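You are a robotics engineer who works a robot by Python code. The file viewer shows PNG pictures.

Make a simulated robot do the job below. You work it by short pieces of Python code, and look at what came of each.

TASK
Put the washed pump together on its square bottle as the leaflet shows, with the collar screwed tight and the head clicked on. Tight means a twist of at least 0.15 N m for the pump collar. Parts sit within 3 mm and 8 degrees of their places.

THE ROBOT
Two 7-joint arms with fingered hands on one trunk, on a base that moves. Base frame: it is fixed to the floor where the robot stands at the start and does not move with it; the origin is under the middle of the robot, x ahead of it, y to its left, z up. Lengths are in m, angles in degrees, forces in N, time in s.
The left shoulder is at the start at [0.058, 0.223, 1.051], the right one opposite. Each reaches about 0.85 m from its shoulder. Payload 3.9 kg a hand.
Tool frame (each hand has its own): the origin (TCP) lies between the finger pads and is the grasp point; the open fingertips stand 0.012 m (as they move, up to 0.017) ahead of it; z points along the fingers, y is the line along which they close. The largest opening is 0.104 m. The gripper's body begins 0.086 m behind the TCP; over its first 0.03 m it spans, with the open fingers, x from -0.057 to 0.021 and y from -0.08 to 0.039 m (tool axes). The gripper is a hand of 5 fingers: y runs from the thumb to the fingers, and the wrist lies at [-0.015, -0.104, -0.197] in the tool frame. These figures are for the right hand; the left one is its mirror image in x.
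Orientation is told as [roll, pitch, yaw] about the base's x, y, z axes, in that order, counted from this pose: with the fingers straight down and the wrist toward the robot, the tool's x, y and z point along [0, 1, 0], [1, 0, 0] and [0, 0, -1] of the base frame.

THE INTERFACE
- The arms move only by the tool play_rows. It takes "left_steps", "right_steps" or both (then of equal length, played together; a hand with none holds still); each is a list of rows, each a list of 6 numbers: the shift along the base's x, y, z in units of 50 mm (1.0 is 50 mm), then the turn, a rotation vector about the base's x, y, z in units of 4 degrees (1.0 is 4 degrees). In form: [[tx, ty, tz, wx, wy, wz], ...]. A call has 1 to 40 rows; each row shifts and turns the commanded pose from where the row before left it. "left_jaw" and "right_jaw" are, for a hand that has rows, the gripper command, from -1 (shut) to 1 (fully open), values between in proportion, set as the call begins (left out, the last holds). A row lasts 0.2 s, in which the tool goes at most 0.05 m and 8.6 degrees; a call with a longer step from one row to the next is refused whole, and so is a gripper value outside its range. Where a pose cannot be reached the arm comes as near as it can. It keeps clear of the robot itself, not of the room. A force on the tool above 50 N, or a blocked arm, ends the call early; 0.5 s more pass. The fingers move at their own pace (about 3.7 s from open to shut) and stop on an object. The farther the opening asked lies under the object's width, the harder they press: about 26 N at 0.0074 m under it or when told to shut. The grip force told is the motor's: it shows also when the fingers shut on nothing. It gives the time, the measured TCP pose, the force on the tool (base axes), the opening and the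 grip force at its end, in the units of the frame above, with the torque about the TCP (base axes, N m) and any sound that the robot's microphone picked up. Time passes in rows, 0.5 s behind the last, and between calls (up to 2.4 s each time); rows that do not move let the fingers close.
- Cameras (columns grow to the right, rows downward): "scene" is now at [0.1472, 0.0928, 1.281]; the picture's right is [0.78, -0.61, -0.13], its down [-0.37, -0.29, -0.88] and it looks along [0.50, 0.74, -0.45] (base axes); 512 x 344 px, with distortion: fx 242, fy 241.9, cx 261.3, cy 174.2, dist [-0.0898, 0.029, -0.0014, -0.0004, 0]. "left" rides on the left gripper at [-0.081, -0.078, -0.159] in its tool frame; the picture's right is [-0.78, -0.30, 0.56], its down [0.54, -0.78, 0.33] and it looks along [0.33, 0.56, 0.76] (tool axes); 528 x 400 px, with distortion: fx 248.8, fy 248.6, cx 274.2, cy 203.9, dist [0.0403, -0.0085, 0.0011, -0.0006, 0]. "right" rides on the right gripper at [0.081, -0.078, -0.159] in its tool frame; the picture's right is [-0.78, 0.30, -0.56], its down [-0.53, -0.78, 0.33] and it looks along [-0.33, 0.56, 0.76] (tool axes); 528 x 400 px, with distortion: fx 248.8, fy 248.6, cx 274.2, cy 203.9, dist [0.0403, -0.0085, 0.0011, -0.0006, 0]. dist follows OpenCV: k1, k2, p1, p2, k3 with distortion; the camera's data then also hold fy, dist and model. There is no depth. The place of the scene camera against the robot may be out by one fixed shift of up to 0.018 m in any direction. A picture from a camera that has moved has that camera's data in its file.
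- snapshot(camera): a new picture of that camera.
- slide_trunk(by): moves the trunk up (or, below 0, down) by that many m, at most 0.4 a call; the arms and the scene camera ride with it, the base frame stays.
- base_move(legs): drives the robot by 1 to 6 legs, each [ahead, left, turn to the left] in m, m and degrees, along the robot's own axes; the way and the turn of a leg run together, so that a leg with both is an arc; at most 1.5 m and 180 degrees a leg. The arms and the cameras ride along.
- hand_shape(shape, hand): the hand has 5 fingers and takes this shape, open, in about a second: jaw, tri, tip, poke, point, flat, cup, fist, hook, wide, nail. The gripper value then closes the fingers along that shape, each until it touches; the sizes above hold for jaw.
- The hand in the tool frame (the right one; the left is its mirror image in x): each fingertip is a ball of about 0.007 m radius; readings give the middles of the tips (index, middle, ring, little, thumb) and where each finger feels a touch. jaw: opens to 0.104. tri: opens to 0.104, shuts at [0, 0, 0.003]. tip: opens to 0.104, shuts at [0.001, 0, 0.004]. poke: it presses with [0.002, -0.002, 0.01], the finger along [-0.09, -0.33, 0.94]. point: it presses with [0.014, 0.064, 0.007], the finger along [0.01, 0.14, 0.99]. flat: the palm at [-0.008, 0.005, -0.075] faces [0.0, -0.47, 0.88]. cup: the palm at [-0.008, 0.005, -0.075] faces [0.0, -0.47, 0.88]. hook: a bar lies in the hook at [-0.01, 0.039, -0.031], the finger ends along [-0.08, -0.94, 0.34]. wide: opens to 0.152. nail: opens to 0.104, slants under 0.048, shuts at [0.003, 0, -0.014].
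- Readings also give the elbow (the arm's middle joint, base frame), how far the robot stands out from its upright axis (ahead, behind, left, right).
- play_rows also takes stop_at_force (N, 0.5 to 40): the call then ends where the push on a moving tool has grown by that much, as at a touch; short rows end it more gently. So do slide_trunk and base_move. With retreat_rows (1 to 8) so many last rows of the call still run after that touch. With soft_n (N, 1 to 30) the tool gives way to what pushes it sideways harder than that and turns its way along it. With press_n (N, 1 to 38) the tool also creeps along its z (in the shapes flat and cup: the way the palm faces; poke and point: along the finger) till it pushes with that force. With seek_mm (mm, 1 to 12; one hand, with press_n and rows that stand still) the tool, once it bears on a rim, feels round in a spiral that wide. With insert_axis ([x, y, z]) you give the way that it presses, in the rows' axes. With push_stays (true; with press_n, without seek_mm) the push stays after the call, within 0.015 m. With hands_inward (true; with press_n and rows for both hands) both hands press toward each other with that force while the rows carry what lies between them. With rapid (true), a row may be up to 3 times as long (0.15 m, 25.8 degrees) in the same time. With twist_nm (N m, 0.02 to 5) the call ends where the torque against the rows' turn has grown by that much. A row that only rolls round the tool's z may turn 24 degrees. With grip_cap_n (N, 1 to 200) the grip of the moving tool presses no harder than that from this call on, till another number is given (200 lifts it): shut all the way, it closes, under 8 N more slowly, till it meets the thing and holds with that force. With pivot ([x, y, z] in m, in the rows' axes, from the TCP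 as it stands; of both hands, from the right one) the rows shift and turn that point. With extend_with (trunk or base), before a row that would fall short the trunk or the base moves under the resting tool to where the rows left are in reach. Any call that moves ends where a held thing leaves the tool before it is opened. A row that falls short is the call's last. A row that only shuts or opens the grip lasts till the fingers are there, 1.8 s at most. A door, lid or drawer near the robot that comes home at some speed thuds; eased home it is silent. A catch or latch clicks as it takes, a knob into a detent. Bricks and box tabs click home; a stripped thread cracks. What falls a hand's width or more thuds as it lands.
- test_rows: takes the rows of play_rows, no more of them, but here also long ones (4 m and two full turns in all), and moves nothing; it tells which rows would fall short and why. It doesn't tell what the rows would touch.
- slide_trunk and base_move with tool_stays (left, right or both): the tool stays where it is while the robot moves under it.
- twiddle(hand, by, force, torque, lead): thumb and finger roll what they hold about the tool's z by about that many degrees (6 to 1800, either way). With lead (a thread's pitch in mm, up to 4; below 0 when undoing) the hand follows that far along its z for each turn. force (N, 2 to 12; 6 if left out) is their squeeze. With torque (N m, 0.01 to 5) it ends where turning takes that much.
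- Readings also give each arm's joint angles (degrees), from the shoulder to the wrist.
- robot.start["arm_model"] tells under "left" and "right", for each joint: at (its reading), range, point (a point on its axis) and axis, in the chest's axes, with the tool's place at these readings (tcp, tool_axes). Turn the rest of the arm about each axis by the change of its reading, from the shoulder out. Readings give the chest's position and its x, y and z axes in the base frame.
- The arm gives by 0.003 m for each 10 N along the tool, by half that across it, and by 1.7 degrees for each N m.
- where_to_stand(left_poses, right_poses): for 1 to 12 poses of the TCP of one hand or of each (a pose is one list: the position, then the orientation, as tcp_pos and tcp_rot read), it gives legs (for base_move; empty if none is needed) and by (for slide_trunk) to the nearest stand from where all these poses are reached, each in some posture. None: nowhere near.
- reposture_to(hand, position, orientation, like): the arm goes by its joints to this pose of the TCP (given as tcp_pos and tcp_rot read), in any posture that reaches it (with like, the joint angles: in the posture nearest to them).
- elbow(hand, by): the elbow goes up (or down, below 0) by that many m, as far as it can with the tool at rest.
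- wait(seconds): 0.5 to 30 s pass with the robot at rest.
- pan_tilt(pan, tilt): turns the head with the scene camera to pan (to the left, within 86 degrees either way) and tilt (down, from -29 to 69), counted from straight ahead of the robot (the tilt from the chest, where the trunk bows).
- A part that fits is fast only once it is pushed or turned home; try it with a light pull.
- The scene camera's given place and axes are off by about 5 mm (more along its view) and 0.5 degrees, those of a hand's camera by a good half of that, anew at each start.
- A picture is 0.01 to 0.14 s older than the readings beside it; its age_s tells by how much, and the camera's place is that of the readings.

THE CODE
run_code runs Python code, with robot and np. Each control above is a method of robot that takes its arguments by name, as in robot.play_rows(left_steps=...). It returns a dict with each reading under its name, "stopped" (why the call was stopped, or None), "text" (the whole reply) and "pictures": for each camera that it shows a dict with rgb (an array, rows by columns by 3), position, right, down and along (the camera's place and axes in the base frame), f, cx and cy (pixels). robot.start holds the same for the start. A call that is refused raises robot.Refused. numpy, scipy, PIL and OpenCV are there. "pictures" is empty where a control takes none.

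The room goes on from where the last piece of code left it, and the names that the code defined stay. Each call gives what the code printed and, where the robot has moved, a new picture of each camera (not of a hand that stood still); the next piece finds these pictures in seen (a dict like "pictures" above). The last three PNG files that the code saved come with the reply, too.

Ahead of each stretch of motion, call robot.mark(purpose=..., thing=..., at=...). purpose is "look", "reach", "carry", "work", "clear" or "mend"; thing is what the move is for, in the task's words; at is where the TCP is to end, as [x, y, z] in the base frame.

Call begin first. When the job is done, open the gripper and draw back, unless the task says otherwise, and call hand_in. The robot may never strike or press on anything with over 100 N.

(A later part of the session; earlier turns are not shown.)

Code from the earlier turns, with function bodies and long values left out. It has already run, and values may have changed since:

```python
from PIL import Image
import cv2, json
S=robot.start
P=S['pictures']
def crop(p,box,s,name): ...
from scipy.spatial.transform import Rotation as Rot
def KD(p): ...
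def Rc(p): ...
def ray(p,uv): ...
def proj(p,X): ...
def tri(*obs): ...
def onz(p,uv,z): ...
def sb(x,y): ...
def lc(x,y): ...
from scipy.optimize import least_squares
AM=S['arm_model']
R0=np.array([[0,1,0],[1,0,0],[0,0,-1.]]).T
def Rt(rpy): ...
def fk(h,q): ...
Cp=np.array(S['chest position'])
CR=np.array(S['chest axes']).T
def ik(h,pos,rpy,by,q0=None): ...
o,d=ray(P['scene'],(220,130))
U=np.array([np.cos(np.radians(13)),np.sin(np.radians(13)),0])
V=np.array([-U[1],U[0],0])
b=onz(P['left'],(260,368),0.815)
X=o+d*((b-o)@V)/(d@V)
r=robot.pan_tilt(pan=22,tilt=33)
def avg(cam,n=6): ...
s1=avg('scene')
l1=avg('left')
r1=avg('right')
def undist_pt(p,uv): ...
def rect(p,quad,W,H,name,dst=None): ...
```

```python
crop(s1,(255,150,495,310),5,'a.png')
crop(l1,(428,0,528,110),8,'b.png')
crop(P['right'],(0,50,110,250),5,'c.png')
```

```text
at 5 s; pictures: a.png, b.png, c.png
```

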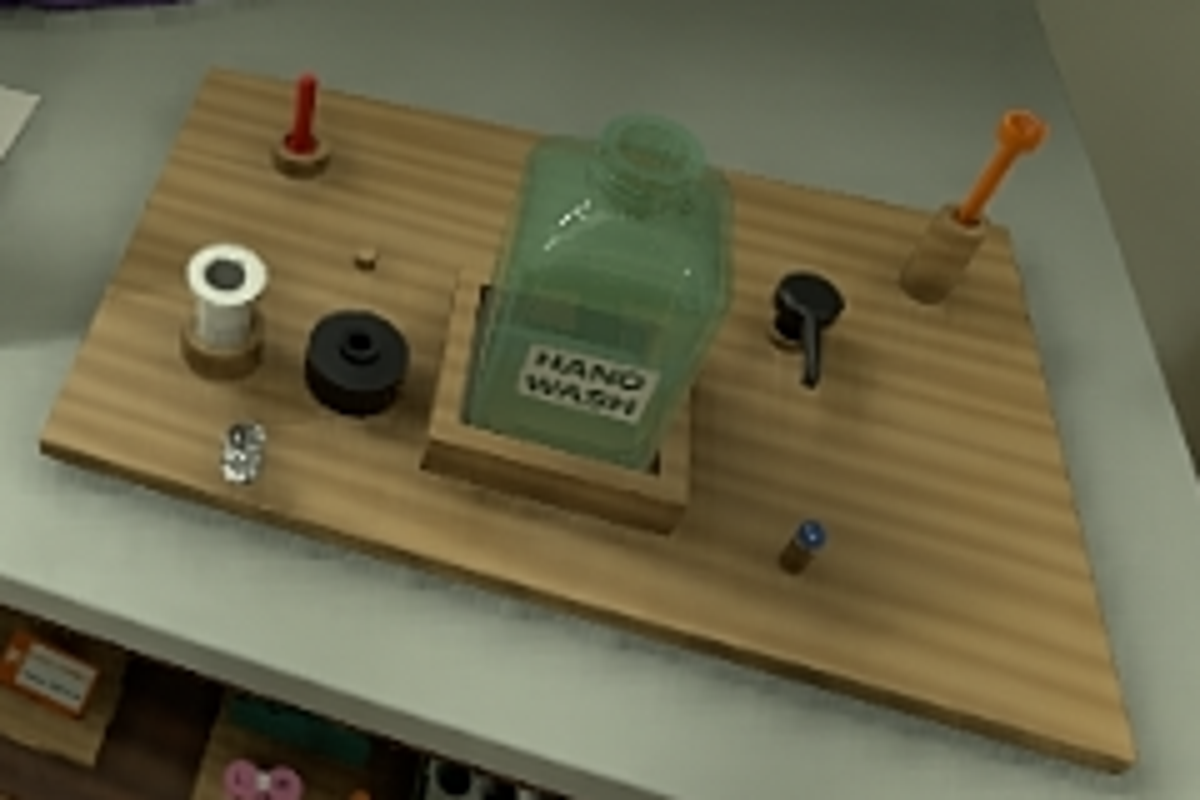

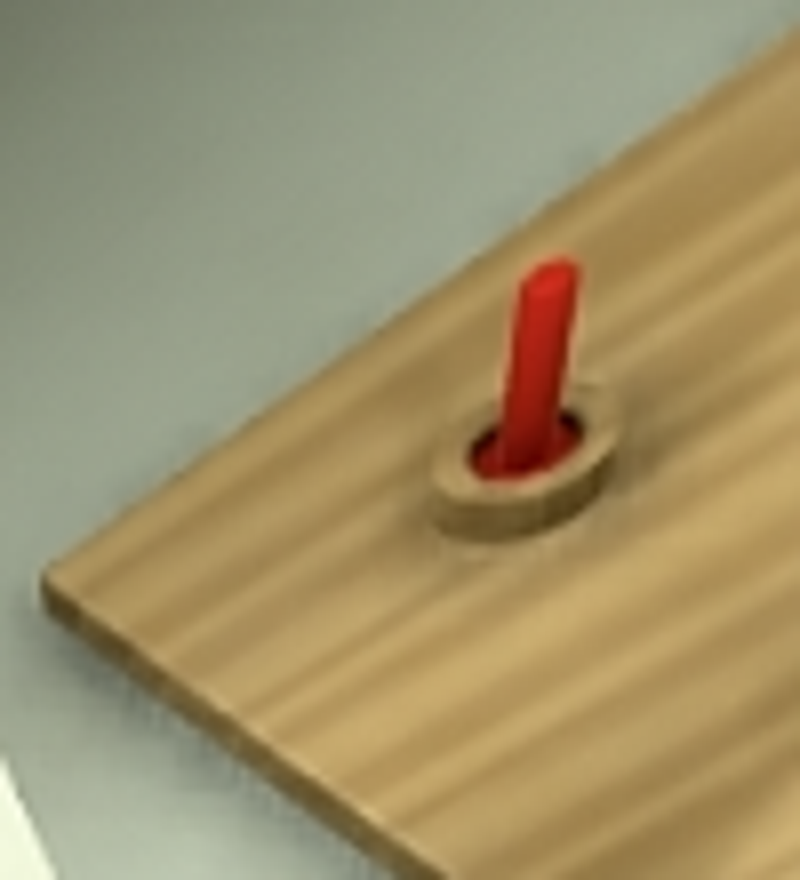

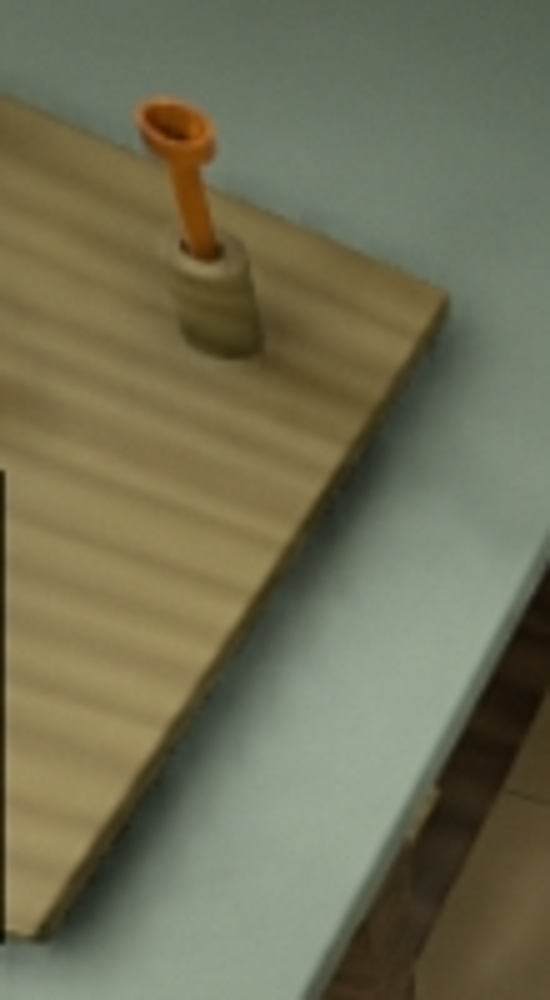

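```python
VIEWS={};OBS=[]
def addobs(vn,cam,p,box,s,d,sig=0.5):
    VIEWS[vn]=(cam,p)
    global OBS
    OBS=[o for o in OBS if not(o[0]==vn and o[1] in d)]
    for k,(x,y) in d.items(): OBS.append((vn,k,np.array([box[0]+x/s-.5,box[1]+y/s-.5]),sig))
addobs('s0','scene',P['scene'],(210,170),6,dict(tube=(903,178),head=(720,332),ball=(587,510),neck=(432,125),red=(363,122),collar=(299,320),body=(198,246),bfr=(808,748),bbr=(1024,322),bfl=(42,372),nfr=(492,470),nfl=(312,398),nbr=(602,342)),0.8)
addobs('l0','left',P['left'],(230,110),4,dict(tube=(472,78),head=(497,300),ball=(683,474),neck=(333,468),red=(108,543),collar=(336,678),body=(224,750),bfr=(997,368),bbr=(530,75),bfl=(275,972),nfr=(610,553),nfl=(447,690),nbr=(457,405),peg=(265,587),spring=(361,838)),0.7)
addobs('r0','right',P['right'],(0,50),5,dict(tube=(175,121),bbr=(447,291),bfr=(36,934),tubeh=(204,253)))
addobs('s1','scene',s1,(255,150),5,dict(tube=(1023,128),head=(810,293),ball=(810,535),neck=(652,148),red=(307,79),collar=(360,342),body=(226,273),bfr=(1135,760),bbr=(1007,228),bfl=(40,440),bbl=(212,68),nfr=(688,505),nfl=(427,436),peg=(365,256),spring=(245,436),redh=(301,148),tubeh=(966,218)))
addobs('l1','left',l1,(428,0),8,dict(red=(549,276),bbl=(43,573),redh=(526,443)))
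addobs('r1','right',r1,(75,150),5,dict(head=(970,551),neck=(882,555),red=(587,167),collar=(521,530),body=(380,445),bfl=(42,580),bbl=(485,33),nfr=(782,768),nfl=(553,668),peg=(572,383),spring=(334,646),redh=(556,205)))
def corr(p,c):
    q=dict(p);R=Rc(p);u,_,vt=np.linalg.svd(R);R=u@vt
    q['position']=p['position']+R@c[:3];R=R@Rot.from_rotvec(c[3:6]).as_matrix()
    q['right'],q['down'],q['along']=R.T;return q
def fproj(p,X):
    c=(np.atleast_2d(X)-p['position'])@Rc(p);x=c[:,0]/c[:,2];y=c[:,1]/c[:,2];D=p['dist'];r2=x*x+y*y;k=1+D[0]*r2+D[1]*r2*r2
    return np.stack([(x*k+2*D[2]*x*y+D[3]*(r2+2*x*x))*p['f']+p['cx'],(y*k+D[2]*(r2+2*y*y)+2*D[3]*x*y)*p['fy']+p['cy']],1)
CAL={c:np.zeros(6) for c in('scene','left','right')};PT={};VC={}
def bundle(show=True):
    names=sorted({o[1] for o in OBS if sum(q[1]==o[1] for q in OBS)>1});vs=list(VIEWS);cs=list(CAL)
    X0=[PT[n] if n in PT else tri(*[(VIEWS[o[0]][1],o[2]) for o in OBS if o[1]==n])[0] for n in names]
    ob={v:[o for o in OBS if o[0]==v and o[1] in names] for v in vs}
    def f(x):
        C=x[:18].reshape(3,6);W=x[18:18+6*len(vs)].reshape(-1,6);X=x[18+6*len(vs):].reshape(-1,3);res=[]
        for i,v in enumerate(vs):
            if not ob[v]: continue
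            cam,p=VIEWS[v];q=corr(p,C[cs.index(cam)]+W[i])
            res.append(((fproj(q,X[[names.index(o[1]) for o in ob[v]]])-[o[2] for o in ob[v]])/np.array([o[3] for o in ob[v]])[:,None]).ravel())
        res.append(C[0]/([.012]*3+[.008]*3));res.append((C[1:]/([.0025]*3+[.005]*3)).ravel())
        for i,v in enumerate(vs):
            s=(.003,.003) if v[0]=='s' else ((.002,.002) if v[1:]=='0' else (.0005,.0015))
            res.append(W[i]/([s[0]]*3+[s[1]]*3))
        return np.concatenate(res)
    r=least_squares(f,np.r_[np.ravel(list(CAL.values())),np.zeros(6*len(vs)),np.ravel(X0)],loss='soft_l1',f_scale=2,x_scale=.001)
    cov=np.sqrt(np.diag(np.linalg.inv(r.jac.T@r.jac)))
    for i,c in enumerate(cs): CAL[c]=r.x[6*i:6*i+6];print(c,CAL[c]*1000,'+-',np.round(cov[6*i:6*i+6]*1000,1))
    for i,v in enumerate(vs): VC[v]=corr(VIEWS[v][1],CAL[VIEWS[v][0]]+r.x[18+6*i:24+6*i])
    o=18+6*len(vs)
    for i,n in enumerate(names):
        PT[n]=r.x[o+3*i:o+3*i+3]
        if show is True or n in show: print(n,PT[n],np.round(cov[o+3*i:o+3*i+3]*1000,1),{q[0]:round(float(np.linalg.norm(fproj(VC[q[0]],PT[n])[0]-q[2])),1) for q in OBS if q[1]==n})
bundle()
def width(v,n,px): 
    p=VC[v];return px*((PT[n]-p['position'])@p['along'])/p['f']
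print('flange',width('r1','body',104/5),'bore',width('r1','body',51/5),'collar',width('r1','collar',112/5),'neck',width('r1','neck',108/5),width('r1','neck',80/5))
print(np.degrees(np.arctan2(*(PT['bbr']-PT['bfr'])[1::-1])),np.degrees(np.arctan2(*(PT['bfl']-PT['bfr'])[1::-1])),np.degrees(np.arctan2(*(PT['nfl']-PT['nfr'])[1::-1])))
```

```text
scene [-9.1007 11.9111 -8.8514  4.4792 -4.5107  0.3411] +- [3.8 4.2 3.4 5.4 4.7 4.5]
left [-0.1046  1.576  -0.0516 -1.8933  0.2215  1.7388] +- [2.1 2.3 2.1 3.9 3.9 3. ]
right [ 1.5231 -1.2448  1.1041 -0.4266  5.3022 -1.3505] +- [2.2 2.2 2.1 3.9 4.4 3.3]
ball [0.4254 0.3898 0.8383] [3.1 2.7 3.6] {'s0': 0.1, 'l0': 0.4, 's1': 0.2}
bbl [0.573  0.7249 0.8127] [4.  2.8 4. ] {'s1': 0.2, 'l1': 0.2, 'r1': 0.2}
bbr [0.6642 0.337  0.8166] [4.  3.  3.7] {'s0': 0.4, 'l0': 0.1, 'r0': 0.2, 's1': 0.2}
bfl [0.3192 0.6633 0.8129] [2.8 2.7 3.8] {'s0': 0.1, 'l0': 0.3, 's1': 0.2, 'r1': 0.1}
bfr [0.4133 0.2758 0.8147] [3.  2.8 3.3] {'s0': 0.4, 'l0': 0.2, 'r0': 0.1, 's1': 0.1}
body [0.4007 0.6227 0.8669] [2.9 2.6 3.5] {'s0': 0.3, 'l0': 1.5, 's1': 0.0, 'r1': 0.5}
collar [0.4163 0.567  0.8423] [2.9 2.6 3.4] {'s0': 0.0, 'l0': 0.4, 's1': 0.3, 'r1': 0.2}
head [0.5379 0.4143 0.8462] [3.4 2.8 3.4] {'s0': 0.0, 'l0': 0.3, 's1': 0.2, 'r1': 0.5}
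nbr [0.5068 0.4567 0.8358] [4.  3.2 5.4] {'s0': 0.1, 'l0': 0.0}
neck [0.4465 0.4886 0.9672] [2.8 2.5 2.9] {'s0': 0.6, 'l0': 0.4, 's1': 0.4, 'r1': 0.2}
nfl [0.39   0.5243 0.8378] [2.9 2.6 3.5] {'s0': 0.3, 'l0': 1.1, 's1': 0.8, 'r1': 0.3}
nfr [0.4133 0.431  0.8399] [3.  2.7 3.4] {'s0': 0.1, 'l0': 2.2, 's1': 0.1, 'r1': 1.0}
peg [0.4789 0.5914 0.823 ] [3.4 2.8 4. ] {'l0': 0.8, 's1': 0.4, 'r1': 0.3}
red [0.5279 0.6489 0.8699] [3.3 2.7 3.1] {'s0': 0.3, 'l0': 0.4, 's1': 0.1, 'l1': 0.1, 'r1': 0.3}
redh [0.5291 0.6483 0.8259] [3.6 2.7 3.7] {'s1': 0.6, 'l1': 0.2, 'r1': 0.3}
spring [0.3508 0.5853 0.8409] [2.8 2.6 3.6] {'l0': 0.2, 's1': 0.2, 'r1': 0.1}
tube [0.602  0.3677 0.9158] [3.4 2.8 3. ] {'s0': 0.4, 'l0': 0.3, 'r0': 0.3, 's1': 0.7}
tubeh [0.6009 0.3664 0.8617] [3.5 2.9 3.3] {'r0': 0.3, 's1': 0.5}
flange 0.03516858883834334 bore 0.017246134911110676 collar 0.04141289553937844 neck 0.03467427015395208 0.02568464455848302
13.711321677489892 103.63820075469754 104.05585211535984
at 5 s; pictures: none, as the robot has not moved
```

```python
H0=13.7
U=np.array([np.cos(np.radians(H0)),np.sin(np.radians(H0)),0]);V=np.array([-U[1],U[0],0]);Z=np.array([0,0,1.])
def uv(X): return np.array([X@U,X@V,X[2]])
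def xy(u,v,z): return u*U+v*V+z*Z
lt=tri((VC['s1'],(247.1,84)),(VC['l1'],(386.3,2.7)),(VC['r1'],(114,48)));print('leaflet top right',lt,uv(lt[0]))
lb=tri((VC['s1'],(231.1,218.7)),(VC['l1'],(470.5,187.3)),(VC['r1'],(31,223)));print('leaflet bottom right',lb,uv(lb[0]))
for n in PT: print(n,uv(PT[n]))
from scipy.interpolate import PchipInterpolator
LAST=r
def pose(h): return np.array(LAST[h+'_tcp_pos']),np.array(LAST[h+'_tcp_rot'])
def path(h,wps,n,ease=True,start=None):
    p0,e0=start or pose(h);Ps=np.array([p0]+[w[0] for w in wps],float);Es=np.array([e0]+[(w[1] if w[1] is not None else e0) for w in wps],float)
    d=np.linalg.norm(np.diff(Ps,axis=0),axis=1)+0.002*np.linalg.norm(np.diff(Es,axis=0),axis=1)+1e-6;s=np.r_[0,np.cumsum(d)]/d.sum()
    t=np.linspace(0,1,n+1);t=(0.25*t+0.75*(1-np.cos(np.pi*t))/2) if ease else t
    Pp=PchipInterpolator(s,Ps)(t);Ee=Rot.from_euler('xyz',PchipInterpolator(s,Es)(t),degrees=True)
    return np.c_[np.diff(Pp,axis=0)/0.05,(Ee[1:]*Ee[:-1].inv()).as_rotvec(degrees=True)/4].round(5).tolist()
def show(r,hs=('left','right'),full=False):
    global LAST
    LAST={**LAST,**r}
    known=set(S.keys())
    print('t',r.get('t'),'stopped:',r['stopped'],'|',[l for l in r['text'].split('\n') if l.split(':')[0] not in known])
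    for h in hs:
        print(' ',h,r[h+'_tcp_pos'],r[h+'_tcp_rot'],'F',r[h+'_wrist_force'],'M',r[h+'_moment'],'open',r[h+'_opening'],'grip',r[h+'_grasp_force'])
        if full: print('    q',r[h+'_joint angles'],'elbow uv',uv(np.array(r[h+'_elbow'])),'tips',r[h+'_fingertips'])
    return r
def go(n,left=None,right=None,test=False,ease=True,full=True,**kw):
    a={}
    if left is not None: a['left_steps']=path('left',left,n,ease)
    if right is not None: a['right_steps']=path('right',right,n,ease)
    if test: print(robot.test_rows(**a)['text']);return
    return show(robot.play_rows(**a,**kw),[k[:-6] for k in a],full)
def Y(a): return [0,0,H0+a]
def jaw(w): return 2*w/0.104-1
go(14,left=[(xy(.45,.62,1.08),Y(-10)),(PT['body']+[0,0,.06],Y(-20))],right=[(xy(.60,.17,1.03),Y(50))],test=True)
go(20,left=[(xy(.45,.62,1.08),Y(-10)),(PT['body'],Y(-20)),(PT['body']+[0,0,.15],Y(-20)),(PT['neck']+[0,0,.06],Y(-20)),(PT['neck']+[0,0,.0],Y(-20))],right=[(xy(.60,.17,1.03),Y(50)),(xy(.60,.17,1.03),Y(50))],test=True)
```

```text
leaflet top right (array([0.4714, 0.7924, 1.0648]), [0.0004, 0.0005, 0.0005]) [0.6457 0.6582 1.0648]
leaflet bottom right (array([0.3223, 0.7592, 0.8049]), [0.0023, 0.0026, 0.0015]) [0.493  0.6613 0.8049]
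ball [0.5056 0.278  0.8383]
bbl [0.7284 0.5686 0.8127]
bbr [0.7251 0.1701 0.8166]
bfl [0.4672 0.5688 0.8129]
bfr [0.4668 0.1701 0.8147]
body [0.5368 0.5101 0.8669]
collar [0.5388 0.4523 0.8423]
head [0.6207 0.2751 0.8462]
nbr [0.6005 0.3237 0.8358]
neck [0.5496 0.369  0.9672]
nfl [0.5031 0.4171 0.8378]
nfr [0.5037 0.3208 0.8399]
peg [0.6054 0.4611 0.823 ]
red [0.6666 0.5054 0.8699]
redh [0.6675 0.5045 0.8259]
spring [0.4794 0.4856 0.8409]
tube [0.672  0.2147 0.9158]
tubeh [0.6705 0.2136 0.8617]
right hand would fall short: row 12, 13, 14 (row 12: joint 7 at its end (1 is at the shoulder); short by 0.019 m and 3.0 degrees; another posture of the arm reaches the last pose; with extend_with the robot looks for a place from which the rows are in reach)
left fingertips at the last pose, as now bent (base frame): [[0.457, 0.609, 0.925], [0.459, 0.626, 0.924], [0.462, 0.642, 0.928], [0.461, 0.658, 0.947], [0.341, 0.628, 0.926]]
right fingertips at the last pose, as now bent (base frame): [[0.562, 0.36, 1.028], [0.577, 0.354, 1.027], [0.593, 0.346, 1.031], [0.605, 0.338, 1.05], [0.515, 0.253, 1.028]]
left hand would fall short: row 16, 17, 18, 19, 20 (row 16: joint 2 at its end (1 is at the shoulder); short by 0.035 m and 0.0 degrees; the last pose is in reach with the trunk moved by 0.05 m; with extend_with the robot looks for a place from which the rows are in reach)
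right hand would fall short: row 13, 14, 15, 16, 17, 18, 19, 20 (row 13: joint 7 at its end (1 is at the shoulder); short by 0.015 m and 3.0 degrees; another posture of the arm reaches the last pose; with extend_with the robot looks for a place from which the rows are in reach)
left fingertips at the last pose, as now bent (base frame): [[0.502, 0.475, 0.966], [0.505, 0.492, 0.965], [0.508, 0.508, 0.969], [0.507, 0.524, 0.988], [0.387, 0.494, 0.967]]
right fingertips at the last pose, as now bent (base frame): [[0.562, 0.36, 1.028], [0.578, 0.354, 1.027], [0.593, 0.346, 1.031], [0.606, 0.338, 1.05], [0.516, 0.253, 1.028]]
at 5 s; pictures: scene
```

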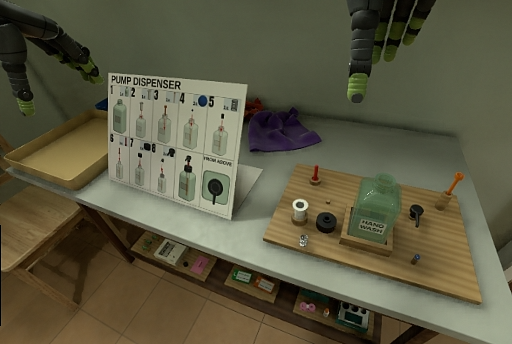

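```python
def ikq(h,pos,rpy,by,q3,q0):
    rg=np.array(AM[h]['range']);Rg=Rt(rpy);Cp=np.array(LAST['chest position'])+[0,0,by];CR=np.array(LAST['chest axes']).T
    def f(q):
        p,R,_=fk(h,q);p=CR@p+Cp;R=CR@R
        return np.r_[(p-pos)*100,Rot.from_matrix(R@Rg.T).as_rotvec()*20,0.02*(q[2]-q3)]
    r=least_squares(f,q0)
    return np.round(r.x),round(float(np.linalg.norm(r.fun[:6])),2),uv(CR@fk(h,r.x)[2][3]+Cp).round(2)
for by in (0,0.1,0.2):
  for z in (0.98,1.04):
    for yaw in (-20,):
      for q3 in (20,40,60,80,100):
        print('L',by,z,yaw,*ikq('left',xy(.55,.369,z),Y(yaw),by,q3,[80,20,q3,100,120,-90,90]))
for by in (0,0.1,0.2):
  for q3 in (-40,-60,-80,-100):
        print('R',by,*ikq('right',xy(.55,.369,1.085),Y(20),by,q3,[80,20,q3,100,-120,90,-90]))
  for q3 in (-40,-60,-80,-100):
        print('R obs',by,*ikq('right',xy(.6,.17,1.03),Y(50),by,q3,[80,20,q3,100,-120,90,-90]))
```

```text
L 0 0.98 -20 [  66.  -63.   20.  104.  125. -257.  144.] 0.0 [0.25 0.32 0.98]
L 0 0.98 -20 [  79.  -72.   40.  104.  117. -266.  139.] 0.0 [0.22 0.31 1.02]
L 0 0.98 -20 [  94.  -76.   60.  104.  112. -271.  136.] 0.0 [0.21 0.3  1.05]
L 0 0.98 -20 [ 111.  -77.   80.  104.  109. -276.  135.] 0.0 [0.2  0.3  1.07]
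L 0 0.98 -20 [ 128.  -77.  100.  104.  106. -280.  133.] 0.0 [0.19 0.3  1.09]
L 0 1.04 -20 [  78.  -58.   20.   99.  128. -247.  149.] 0.0 [0.28 0.34 1.  ]
L 0 1.04 -20 [  89.  -67.   40.   99.  117. -256.  143.] 0.0 [0.25 0.32 1.04]
L 0 1.04 -20 [ 104.  -71.   60.   99.  110. -263.  140.] 0.0 [0.23 0.31 1.07]
L 0 1.04 -20 [ 120.  -73.   80.   99.  106. -269.  138.] 0.0 [0.22 0.31 1.09]
L 0 1.04 -20 [ 136.  -73.  100.   99.  102. -274.  137.] 0.0 [0.2  0.31 1.12]
L 0.1 0.98 -20 [  47.  -69.   20.  109.  127. -274.  138.] 0.0 [0.2  0.31 1.06]
L 0.1 0.98 -20 [  61.  -76.   40.  109.  122. -281.  133.] 0.0 [0.19 0.3  1.11]
L 0.1 0.98 -20 [  78.  -79.   60.  109.  119. -286.  130.] 0.0 [0.18 0.29 1.13]
L 0.1 0.98 -20 [  95.  -81.   80.  109.  117. -289.  128.] 0.0 [0.18 0.29 1.15]
L 0.1 0.98 -20 [ 113.  -81.  100.  109.  116. -292.  127.] 0.0 [0.18 0.29 1.16]
L 0.1 1.04 -20 [  58.  -66.   20.  107.  125. -264.  141.] 0.0 [0.22 0.32 1.07]
L 0.1 1.04 -20 [  71.  -74.   40.  107.  118. -272.  136.] 0.0 [0.21 0.3  1.12]
L 0.1 1.04 -20 [  88.  -78.   60.  107.  114. -277.  134.] 0.0 [0.2  0.3  1.14]
L 0.1 1.04 -20 [ 105.  -79.   80.  107.  112. -281.  132.] 0.0 [0.19 0.3  1.16]
L 0.1 1.04 -20 [ 122.  -79.  100.  107.  110. -284.  131.] 0.0 [0.19 0.3  1.18]
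L 0.2 0.98 -20 [ 32. -67.  20. 107. -45. -73. -46.] 0.0 [0.18 0.31 1.13]
L 0.2 0.98 -20 [  45.  -75.   40.  107.  131. -294.  127.] 0.0 [0.18 0.3  1.18]
L 0.2 0.98 -20 [  62.  -78.   60.  107.  129. -298.  123.] 0.0 [0.18 0.3  1.21]
L 0.2 0.98 -20 [  79.  -79.   80.  107.  128. -301.  121.] 0.0 [0.18 0.29 1.23]
L 0.2 0.98 -20 [  97.  -79.  100.  107.  127. -304.  118.] 0.0 [0.19 0.29 1.24]
L 0.2 1.04 -20 [  40.  -69.   20.  109.  129. -280.  136.] 0.0 [0.19 0.31 1.15]
L 0.2 1.04 -20 [  54.  -77.   40.  109.  125. -287.  130.] 0.0 [0.18 0.3  1.2 ]
L 0.2 1.04 -20 [  71.  -80.   60.  109.  123. -291.  127.] 0.0 [0.18 0.29 1.22]
L 0.2 1.04 -20 [  89.  -81.   80.  109.  121. -294.  125.] 0.0 [0.18 0.29 1.24]
L 0.2 1.04 -20 [ 106.  -81.  100.  109.  120. -297.  124.] 0.0 [0.18 0.29 1.26]
R 0 [  97.   10.  -40.   98. -124.  118. -136.] 0.0 [0.43 0.12 1.05]
R 0 [ 111.   21.  -60.   98. -107.  101. -128.] 0.0 [0.41 0.07 1.12]
R 0 [ 126.   26.  -80.   98.  -94.   86. -125.] 0.0 [0.38 0.04 1.19]
R 0 [ 141.   26. -100.   98.  -81.   71. -126.] 0.0 [0.34 0.04 1.25]
R obs 0 [  90.   43.  -40.   89.  -94.   96. -188.] 0.0 [ 0.36 -0.05  1.02]
R obs 0 [ 102.   50.  -60.   89.  -83.   85. -188.] 0.0 [ 0.34 -0.07  1.07]
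R obs 0 [ 115.   53.  -80.   89.  -74.   76. -190.] 0.0 [ 0.32 -0.08  1.11]
R obs 0 [ 129.   53. -100.   89.  -64.   67. -194.] 0.0 [ 0.3  -0.08  1.15]
R 0.1 [  80.   11.  -40.  108. -135.  116. -138.] 0.0 [0.42 0.12 1.06]
R 0.1 [  96.   23.  -60.  108. -118.   99. -125.] 0.0 [0.42 0.06 1.14]
R 0.1 [ 112.   29.  -80.  108. -107.   83. -119.] 0.0 [0.4  0.03 1.22]
R 0.1 [ 129.   29. -100.  108.  -97.   68. -115.] 0.0 [0.37 0.03 1.29]
R obs 0.1 [  76.   47.  -40.   96.  -98.   86. -190.] 0.0 [ 0.33 -0.06  1.07]
R obs 0.1 [  88.   54.  -60.   96.  -89.   75. -190.] 0.0 [ 0.32 -0.09  1.12]
R obs 0.1 [ 102.   57.  -80.   96.  -81.   66. -190.] 0.0 [ 0.31 -0.1   1.16]
R obs 0.1 [ 117.   57. -100.   96.  -72.   57. -193.] 0.0 [ 0.3  -0.1   1.21]
R 0.2 [  63.   11.  -40.  113. -149.  110. -144.] 0.0 [0.38 0.12 1.07]
R 0.2 [  79.   24.  -60.  113. -133.   96. -127.] 0.0 [0.4  0.05 1.15]
R 0.2 [  96.   29.  -80.  113. -122.   82. -116.] 0.0 [0.4  0.02 1.24]
R 0.2 [ 114.   29. -100.  113. -115.   68. -108.] 0.0 [0.4  0.02 1.32]
R obs 0.2 [  62.   48.  -40.   98. -104.   76. -194.] 0.0 [ 0.3  -0.07  1.12]
R obs 0.2 [  75.   55.  -60.   98.  -95.   65. -192.] 0.0 [ 0.3  -0.09  1.17]
R obs 0.2 [  89.   58.  -80.   98.  -88.   56. -192.] 0.0 [ 0.3  -0.1   1.22]
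R obs 0.2 [ 104.   58. -100.   98.  -81.   47. -193.] 0.0 [ 0.3  -0.1   1.26]
at 5 s; pictures: none, as the robot has not moved
```

```python
import itertools
qr=np.array(AM['right']['at']);pr,Rr,ptr=fk('right',qr)
best=sorted([(np.linalg.norm(np.array(fk('left',qr*s)[2]+[fk('left',qr*s)[0]])-np.array(ptr+[pr])*[1,-1,1]),s) for s in itertools.product((1,-1),repeat=7)])[:3];print(best)
def follow(h,wps,by,q=None,n=12):
    rg=np.array(AM[h]['range']);Cp=np.array(LAST['chest position'])+[0,0,by];CR=np.array(LAST['chest axes']).T
    q=np.array(LAST[h+'_joint angles']) if q is None else q;p0,e0=pose(h);p0=p0+[0,0,by]
    for p1,e1 in wps:
        for t in np.linspace(0,1,n)[1:]:
            pos=p0+(p1-p0)*t;Rg=Rt(e0+(np.array(e1)-e0)*t);qp=q.copy()
            def f(q):
                p,R,_=fk(h,q);return np.r_[(CR@p+Cp-pos)*100,Rot.from_matrix(CR@R@Rg.T).as_rotvec()*20,0.003*(q-qp)]
            q=least_squares(f,q,max_nfev=6).x
        p0,e0=p1,np.array(e1);print(h,by,uv(p1).round(2),e1[2],q.round(),uv(CR@fk(h,q)[2][3]+Cp).round(2))
    return q
for by in (0,.12):
    q=follow('left',[(xy(.45,.62,1.08),Y(-10)),(PT['body'],Y(-20)),(PT['neck']+[0,0,.06],Y(-20)),(PT['neck'],Y(-20))],by,n=8)
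    for q3 in (q[2]-40,q[2]-20,q[2]+20,q[2]+40): print(ikq('left',PT['neck']+[0,0,.06],Y(-20),by,q3,q))
```

```text
[(np.float64(0.0159252726200891), (1, 1, 1, 1, 1, 1, 1)), (np.float64(0.0350444737095765), (1, 1, 1, 1, -1, -1, 1)), (np.float64(0.050302139508370515), (1, 1, 1, 1, -1, -1, -1))]
left 0 [0.45 0.62 1.08] 3.6999999999999993 [  4. 125.  40. 123. 112. -65.  44.] [0.14 0.87 1.25]
left 0 [0.54 0.51 0.87] -6.300000000000001 [-38. 146.  41. 122.  67. -37.  79.] [0.32 0.78 1.23]
left 0 [0.55 0.37 1.03] -6.300000000000001 [-30. 165.  61. 100. 104. -52.  61.] [0.32 0.68 1.29]
left 0 [0.55 0.37 0.97] -6.300000000000001 [-34. 167.  56. 105.  95. -46.  70.] [0.34 0.67 1.28]
(array([ -1., 202.,  16., 100., 210., -27., -16.]), 0.0, array([0.18, 0.48, 1.34]))
(array([-12., 181.,  36., 100., 141., -30.,  40.]), 0.0, array([0.24, 0.6 , 1.35]))
(array([-43., 160.,  76., 100.,  92., -65.,  63.]), 0.0, array([0.36, 0.71, 1.24]))
(array([-59., 159.,  96., 100.,  80., -82.,  62.]), 0.0, array([0.4 , 0.71, 1.17]))
left 0.12 [0.45 0.62 1.08] 3.6999999999999993 [ -7. 120.  33. 137.  87. -55.  60.] [0.17 0.89 1.33]
left 0.12 [0.54 0.51 0.87] -6.300000000000001 [-61. 145.  44. 119.  39. -42.  92.] [0.37 0.79 1.25]
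left 0.12 [0.55 0.37 1.03] -6.300000000000001 [-45. 165.  59. 108.  79. -49.  80.] [0.37 0.68 1.35]
left 0.12 [0.55 0.37 0.97] -6.300000000000001 [-51. 167.  56. 109.  67. -47.  89.] [0.39 0.67 1.32]
(array([-13., 208.,  16., 108., 251., -12., -54.]), 0.0, array([0.23, 0.45, 1.43]))
(array([-25., 183.,  36., 108.,  95., -21.,  82.]), 0.0, array([0.31, 0.59, 1.43]))
(array([-59., 159.,  76., 108.,  71., -65.,  75.]), 0.0, array([0.4 , 0.71, 1.28]))
(array([-77., 158.,  96., 108.,  62., -81.,  67.]), 0.0, array([0.42, 0.72, 1.19]))
at 5 s; pictures: none, as the robot has not moved
```

```python
def simj(h,q1,by=0,n=9):
    Cp=np.array(LAST['chest position'])+[0,0,by];CR=np.array(LAST['chest axes']).T;q0=np.array(LAST[h+'_joint angles'])
    for t in np.linspace(0,1,n):
        p,R,pts=fk(h,q0+(q1-q0)*t);print(round(t,2),uv(CR@p+Cp).round(3),Rot.from_matrix(CR@R@R0.T).as_euler('xyz',degrees=True).round(),'wrist',uv(CR@pts[5]+Cp).round(2),'elb',uv(CR@pts[3]+Cp).round(2))
for by in (0,0.1):
  for nm,pos,yaw in [('hover',PT['body']+[0,0,.07],-20),('body',PT['body'],-20),('neck',PT['neck']+[0,0,.06],-20),('neck',PT['neck'],-60),('neck',PT['neck'],40),('spring',PT['spring'],-20),('red',PT['red'],0)]:
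    for q3 in (-60,-80,-100): print(by,nm,yaw,*ikq('left',pos,Y(yaw),by,q3,[110,30,q3,110,70,-75,65]))
q1=ikq('left',PT['body']+[0,0,.07],Y(-20),0,-80,[110,30,-80,110,70,-75,65])[0];simj('left',q1)
```

```text
0 hover -20 [ 89.  43. -60. 120.  65. -91.  49.] 0.0 [0.36 0.82 1.01]
0 hover -20 [105.  47. -80. 120.  71. -78.  55.] 0.0 [0.34 0.84 1.08]
0 hover -20 [ 122.   47. -100.  120.   76.  -66.   58.] 0.0 [0.33 0.84 1.14]
0 body -20 [ 77.  43. -60. 122.  54. -86.  49.] 0.0 [0.34 0.83 0.96]
0 body -20 [ 94.  48. -80. 122.  59. -75.  56.] 0.0 [0.34 0.84 1.03]
0 body -20 [ 111.   48. -100.  122.   63.  -64.   62.] 0.0 [0.34 0.84 1.09]
0 neck -20 [ 102.   15.  -60.  100.   64. -102.   55.] 0.0 [0.43 0.68 1.07]
0 neck -20 [118.  20. -80. 100.  78. -85.  61.] 0.0 [0.4  0.71 1.15]
0 neck -20 [ 134.   20. -100.  100.   90.  -68.   63.] 0.0 [0.37 0.71 1.23]
0 neck -60 [ 93.  22. -60.  98.  79. -82.  12.] 0.0 [0.42 0.72 1.02]
0 neck -60 [108.  27. -80.  98.  91. -66.  14.] 0.0 [0.41 0.74 1.1 ]
0 neck -60 [ 123.   27. -100.   98.  104.  -52.   12.] 0.0 [0.39 0.74 1.17]
0 neck 40 [  92.   -4.  -60.   89.   38. -136.  101.] 0.0 [0.43 0.58 1.02]
0 neck 40 [ 109.    3.  -80.   89.   66. -121.  116.] 0.0 [0.43 0.61 1.11]
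0 neck 40 [ 126.    3. -100.   89.   86. -102.  121.] 0.0 [0.4  0.61 1.19]
0 spring -20 [ 70.  41. -60. 133.  47. -93.  57.] 0.0 [0.34 0.81 0.93]
0 spring -20 [ 88.  46. -80. 133.  51. -81.  67.] 0.0 [0.35 0.83 1.  ]
0 spring -20 [ 106.   46. -100.  133.   54.  -71.   75.] 0.0 [0.35 0.83 1.07]
0 red 0 [ 81.  28. -60.  93.  43. -89.  52.] 0.0 [0.39 0.75 0.96]
0 red 0 [ 95.  32. -80.  93.  54. -79.  61.] 0.0 [0.4  0.77 1.03]
0 red 0 [ 109.   32. -100.   93.   64.  -68.   68.] 0.0 [0.39 0.77 1.09]
0.1 hover -20 [ 72.  43. -60. 122.  50. -84.  48.] 0.0 [0.33 0.83 1.04]
0.1 hover -20 [ 88.  48. -80. 122.  54. -74.  56.] 0.0 [0.34 0.84 1.11]
0.1 hover -20 [ 105.   48. -100.  122.   57.  -63.   64.] 0.0 [0.34 0.84 1.17]
0.1 body -20 [ 60.  43. -60. 120.  39. -78.  46.] 0.0 [0.31 0.82 1.  ]
0.1 body -20 [ 77.  47. -80. 120.  43. -69.  56.] 0.0 [0.33 0.84 1.06]
0.1 body -20 [  94.   47. -100.  120.   45.  -61.   66.] 0.0 [0.34 0.84 1.12]
0.1 neck -20 [  85.   15.  -60.  107.   50. -100.   55.] 0.0 [0.42 0.68 1.08]
0.1 neck -20 [103.  21. -80. 107.  63. -84.  65.] 0.0 [0.42 0.71 1.17]
0.1 neck -20 [ 121.   21. -100.  107.   73.  -68.   72.] 0.0 [0.4  0.71 1.26]
0.1 neck -60 [ 78.  22. -60. 102.  67. -78.  10.] 0.0 [0.4  0.72 1.05]
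0.1 neck -60 [ 94.  28. -80. 102.  77. -62.  15.] 0.0 [0.41 0.75 1.12]
0.1 neck -60 [ 110.   28. -100.  102.   87.  -47.   18.] 0.0 [0.4  0.75 1.2 ]
0.1 neck 40 [  75.   -4.  -60.   93.   19. -133.   96.] 0.0 [0.41 0.58 1.02]
0.1 neck 40 [  93.    3.  -80.   93.   51. -121.  117.] 0.0 [0.43 0.61 1.11]
0.1 neck 40 [ 111.    3. -100.   93.   72. -103.  127.] 0.0 [0.43 0.61 1.21]
0.1 spring -20 [ 51.  40. -60. 129.  29. -84.  51.] 0.0 [0.29 0.81 0.96]
0.1 spring -20 [ 69.  45. -80. 129.  33. -76.  64.] 0.0 [0.32 0.83 1.03]
0.1 spring -20 [  87.   45. -100.  129.   35.  -69.   76.] 0.0 [0.35 0.83 1.09]
0.1 red 0 [ 69.  27. -60.  91.  33. -81.  52.] 0.0 [0.37 0.75 1.  ]
0.1 red 0 [ 82.  31. -80.  91.  43. -72.  63.] 0.0 [0.39 0.77 1.07]
0.1 red 0 [  96.   31. -100.   91.   51.  -63.   72.] 0.0 [0.4  0.77 1.13]
0.0 [0.415 0.861 1.129] [ 0.  0. 14.] wrist [0.31 0.88 1.33] elb [0.11 0.94 1.11]
0.12 [0.436 0.859 1.082] [-6.  1. 17.] wrist [0.33 0.89 1.28] elb [0.12 0.94 1.07]
0.25 [0.462 0.837 1.04 ] [-10.   2.  18.] wrist [0.36 0.88 1.24] elb [0.14 0.94 1.04]
0.38 [0.491 0.795 1.006] [-13.   3.  16.] wrist [0.4  0.85 1.2 ] elb [0.17 0.93 1.02]
0.5 [0.518 0.74  0.982] [-15.   4.  13.] wrist [0.43 0.81 1.18] elb [0.2  0.92 1.01]
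0.62 [0.536 0.676 0.967] [-14.   3.   9.] wrist [0.45 0.75 1.16] elb [0.24 0.91 1.01]
0.75 [0.544 0.611 0.957] [-12.   2.   4.] wrist [0.46 0.68 1.15] elb [0.28 0.89 1.02]
0.88 [0.543 0.553 0.947] [-7.  1. -1.] wrist [0.46 0.62 1.14] elb [0.32 0.87 1.04]
1.0 [0.535 0.509 0.935] [-1.  0. -6.] wrist [0.44 0.56 1.13] elb [0.34 0.84 1.08]
at 5 s; pictures: none, as the robot has not moved
```

```python
for tgt in [xy(.46,.56,1.04),xy(.49,.53,1.02)]:
    q1=ikq('left',tgt,Y(-20),0,-80,[110,30,-80,110,70,-75,65])[0];print(q1);simj('left',q1)
go(10,right=[(xy(.62,.18,1.03),Y(28))],test=True)
def campose(h,pos,rpy):
    p=VC['l1' if h=='left' else 'r1'];P0,E0=REF[h];Rr=Rt(rpy)@Rt(E0).T;q=dict(p)
    q['position']=pos+Rr@(p['position']-P0)
    for k in('right','down','along'):q[k]=Rr@p[k]
    return q
REF={h:pose(h) for h in('left','right')}
for t in [(.62,.18,1.03),(.58,.18,1.03),(.56,.18,1.03),(.56,.16,1.06),(.53,.18,1.0)]:
    c=campose('right',xy(*t),Y(28));print(t,uv(c['position']),fproj(c,[PT['neck'],PT['neck']+[0,0,.05],PT['tube'],PT['ball']]).round().tolist())
print(uv(campose('left',PT['neck']+[0,0,.05],Y(-20))['position']))
```

```text
[127.  58. -80. 127.  93. -84.  52.]
0.0 [0.415 0.861 1.129] [ 0.  0. 14.] wrist [0.31 0.88 1.33] elb [0.11 0.94 1.11]
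0.12 [0.424 0.85  1.1  ] [-5. -0. 15.] wrist [0.32 0.88 1.29] elb [0.11 0.94 1.08]
0.25 [0.44  0.822 1.076] [-10.  -0.  14.] wrist [0.33 0.87 1.27] elb [0.13 0.94 1.06]
0.38 [0.457 0.781 1.061] [-13.  -1.  11.] wrist [0.35 0.85 1.25] elb [0.15 0.94 1.04]
0.5 [0.471 0.731 1.053] [-15.  -1.   7.] wrist [0.37 0.81 1.24] elb [0.18 0.93 1.04]
0.62 [0.478 0.678 1.051] [-14.  -1.   3.] wrist [0.38 0.76 1.24] elb [0.21 0.92 1.05]
0.75 [0.476 0.627 1.05 ] [-11.  -1.  -1.] wrist [0.39 0.71 1.24] elb [0.24 0.91 1.07]
0.88 [0.469 0.586 1.047] [-6. -1. -5.] wrist [0.38 0.65 1.24] elb [0.26 0.9  1.1 ]
1.0 [0.458 0.559 1.039] [ 0. -0. -6.] wrist [0.36 0.61 1.24] elb [0.27 0.88 1.14]
[121.  51. -80. 123.  86. -83.  54.]
0.0 [0.415 0.861 1.129] [ 0.  0. 14.] wrist [0.31 0.88 1.33] elb [0.11 0.94 1.11]
0.12 [0.429 0.853 1.093] [-6.  0. 16.] wrist [0.32 0.88 1.29] elb [0.11 0.94 1.08]
0.25 [0.449 0.825 1.064] [-11.   1.  15.] wrist [0.35 0.88 1.26] elb [0.13 0.94 1.05]
0.38 [0.472 0.782 1.045] [-15.   1.  13.] wrist [0.37 0.85 1.23] elb [0.16 0.94 1.03]
0.5 [0.492 0.727 1.035] [-16.   1.   9.] wrist [0.4  0.81 1.22] elb [0.2  0.93 1.02]
0.62 [0.503 0.668 1.031] [-15.   0.   4.] wrist [0.41 0.75 1.22] elb [0.24 0.91 1.03]
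0.75 [0.506 0.61  1.03 ] [-12.  -0.  -0.] wrist [0.42 0.69 1.22] elb [0.27 0.9  1.06]
0.88 [0.5   0.562 1.027] [-7. -0. -4.] wrist [0.41 0.63 1.22] elb [0.3  0.88 1.09]
1.0 [0.491 0.529 1.019] [ 1.  0. -6.] wrist [0.4  0.58 1.22] elb [0.31 0.86 1.13]
every row is in reach
right fingertips at the last pose, as now bent (base frame): [[0.598, 0.363, 1.028], [0.61, 0.351, 1.027], [0.621, 0.339, 1.031], [0.63, 0.326, 1.05], [0.515, 0.281, 1.028]]
(0.62, 0.18, 1.03) [0.5136 0.2147 1.1889] [[15.0, 106.0], [-4.0, 51.0], [230.0, 222.0], [39.0, 271.0]]
(0.58, 0.18, 1.03) [0.4736 0.2147 1.1889] [[79.0, 98.0], [77.0, 50.0], [252.0, 208.0], [85.0, 249.0]]
(0.56, 0.18, 1.03) [0.4536 0.2147 1.1889] [[105.0, 95.0], [109.0, 49.0], [262.0, 201.0], [104.0, 239.0]]
(0.56, 0.16, 1.06) [0.4536 0.1947 1.2189] [[91.0, 97.0], [92.0, 57.0], [244.0, 197.0], [94.0, 232.0]]
(0.53, 0.18, 1.0) [0.4236 0.2147 1.1589] [[144.0, 67.0], [155.0, 15.0], [287.0, 185.0], [134.0, 220.0]]
[0.4464 0.3225 1.1759]
at 5 s; pictures: scene
```

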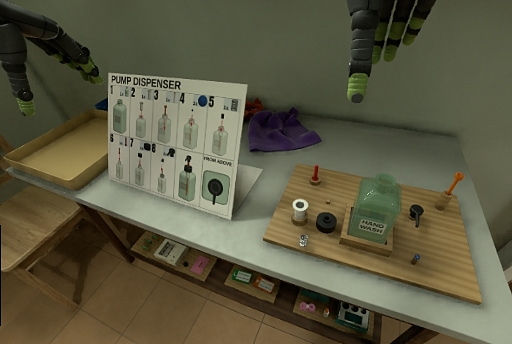

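```python
tR=xy(.585,.16,1.03)
robot.mark(purpose="reach",thing="dip tube",at=tR.tolist())
go(10,right=[(tR,Y(25))])
show(robot.hand_shape(shape='tip',hand='right'),['right'],True)
tL=xy(.485,.53,1.02)
robot.mark(purpose="reach",thing="pump body",at=PT['body'].tolist())
show(robot.reposture_to(hand='left',position=tL.tolist(),orientation=Y(-25),like=[121,51,-80,123,86,-83,50]),['left'],True)
show(robot.hand_shape(shape='tri',hand='left'),['left'],True)
show(robot.pan_tilt(pan=2,tilt=33),[])
s2=avg('scene');l2=avg('left');r2=avg('right')
crop(s2,(130,90,390,300),5,'a.png');crop(l2,(228,60,528,360),4,'b.png');crop(r2,(0,40,300,340),4,'c.png')
```

```text
t 7.7 stopped: None | ["right joints allow a turn about the tool's z of: [150.0, -10.0]"]
  right [0.5291, 0.2915, 1.0337] [0.1, 0.0, 38.6] F [0.0, -1.2, 1.3] M [0.01, 0.02, -0.01] open 0.1036 grip 0.0
    q [113.2, 56.7, -74.6, 101.7, -90.7, 80.1, -157.6] elbow uv [ 0.3033 -0.0962  1.0991] tips [[0.0062, 0.0578, 0.0032], [-0.0116, 0.058, 0.0044], [-0.028, 0.0592, -0.0002], [-0.0433, 0.0571, -0.0186], [0.0003, -0.0589, 0.0018]]
t 8.6 stopped: None | []
  right [0.5267, 0.2918, 1.0325] [0.1, 0.0, 38.6] F [-0.4, 0.7, 0.3] M [-0.01, -0.01, 0.0] open 0.098 grip 0.1
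    q [113.2, 56.8, -74.6, 101.9, -90.7, 80.2, -157.5] elbow uv [ 0.3033 -0.0962  1.0991] tips [[0.0001, 0.0579, 0.0011], [-0.0094, -0.0034, -0.0422], [-0.0247, -0.0073, -0.0522], [-0.036, -0.0095, -0.0542], [0.0003, -0.0589, 0.0018]]
t 12.9 stopped: None | []
  left [0.346, 0.6289, 1.0209] [0.0, 0.1, -11.3] F [0.9, 0.0, -0.1] M [0.0, -0.01, 0.0] open 0.1036 grip 0.2
    q [117.7, 52.4, -75.6, 123.6, 87.8, -82.8, 48.7] elbow uv [0.3126 0.8619 1.1242] tips [[-0.007, 0.0579, 0.0029], [0.0111, 0.0593, 0.0041], [0.0284, 0.0601, -0.0008], [0.0421, 0.0573, -0.0198], [0.0001, -0.0591, 0.002]]
t 13.9 stopped: None | []
  left [0.3457, 0.6291, 1.0209] [0.0, 0.1, -11.3] F [0.4, 0.7, -0.3] M [-0.01, -0.01, -0.05] open 0.1021 grip 0.1
    q [117.7, 52.5, -75.6, 123.7, 87.8, -82.8, 48.7] elbow uv [0.3113 0.8609 1.1225] tips [[-0.0086, 0.0585, 0.0033], [0.0093, 0.0595, 0.0044], [0.0249, -0.0076, -0.0492], [0.0355, -0.009, -0.0547], [0.0001, -0.0591, 0.002]]
t 15.2 stopped: None | []
at 17 s; pictures: scene, right, left, a.png, b.png, c.png
```

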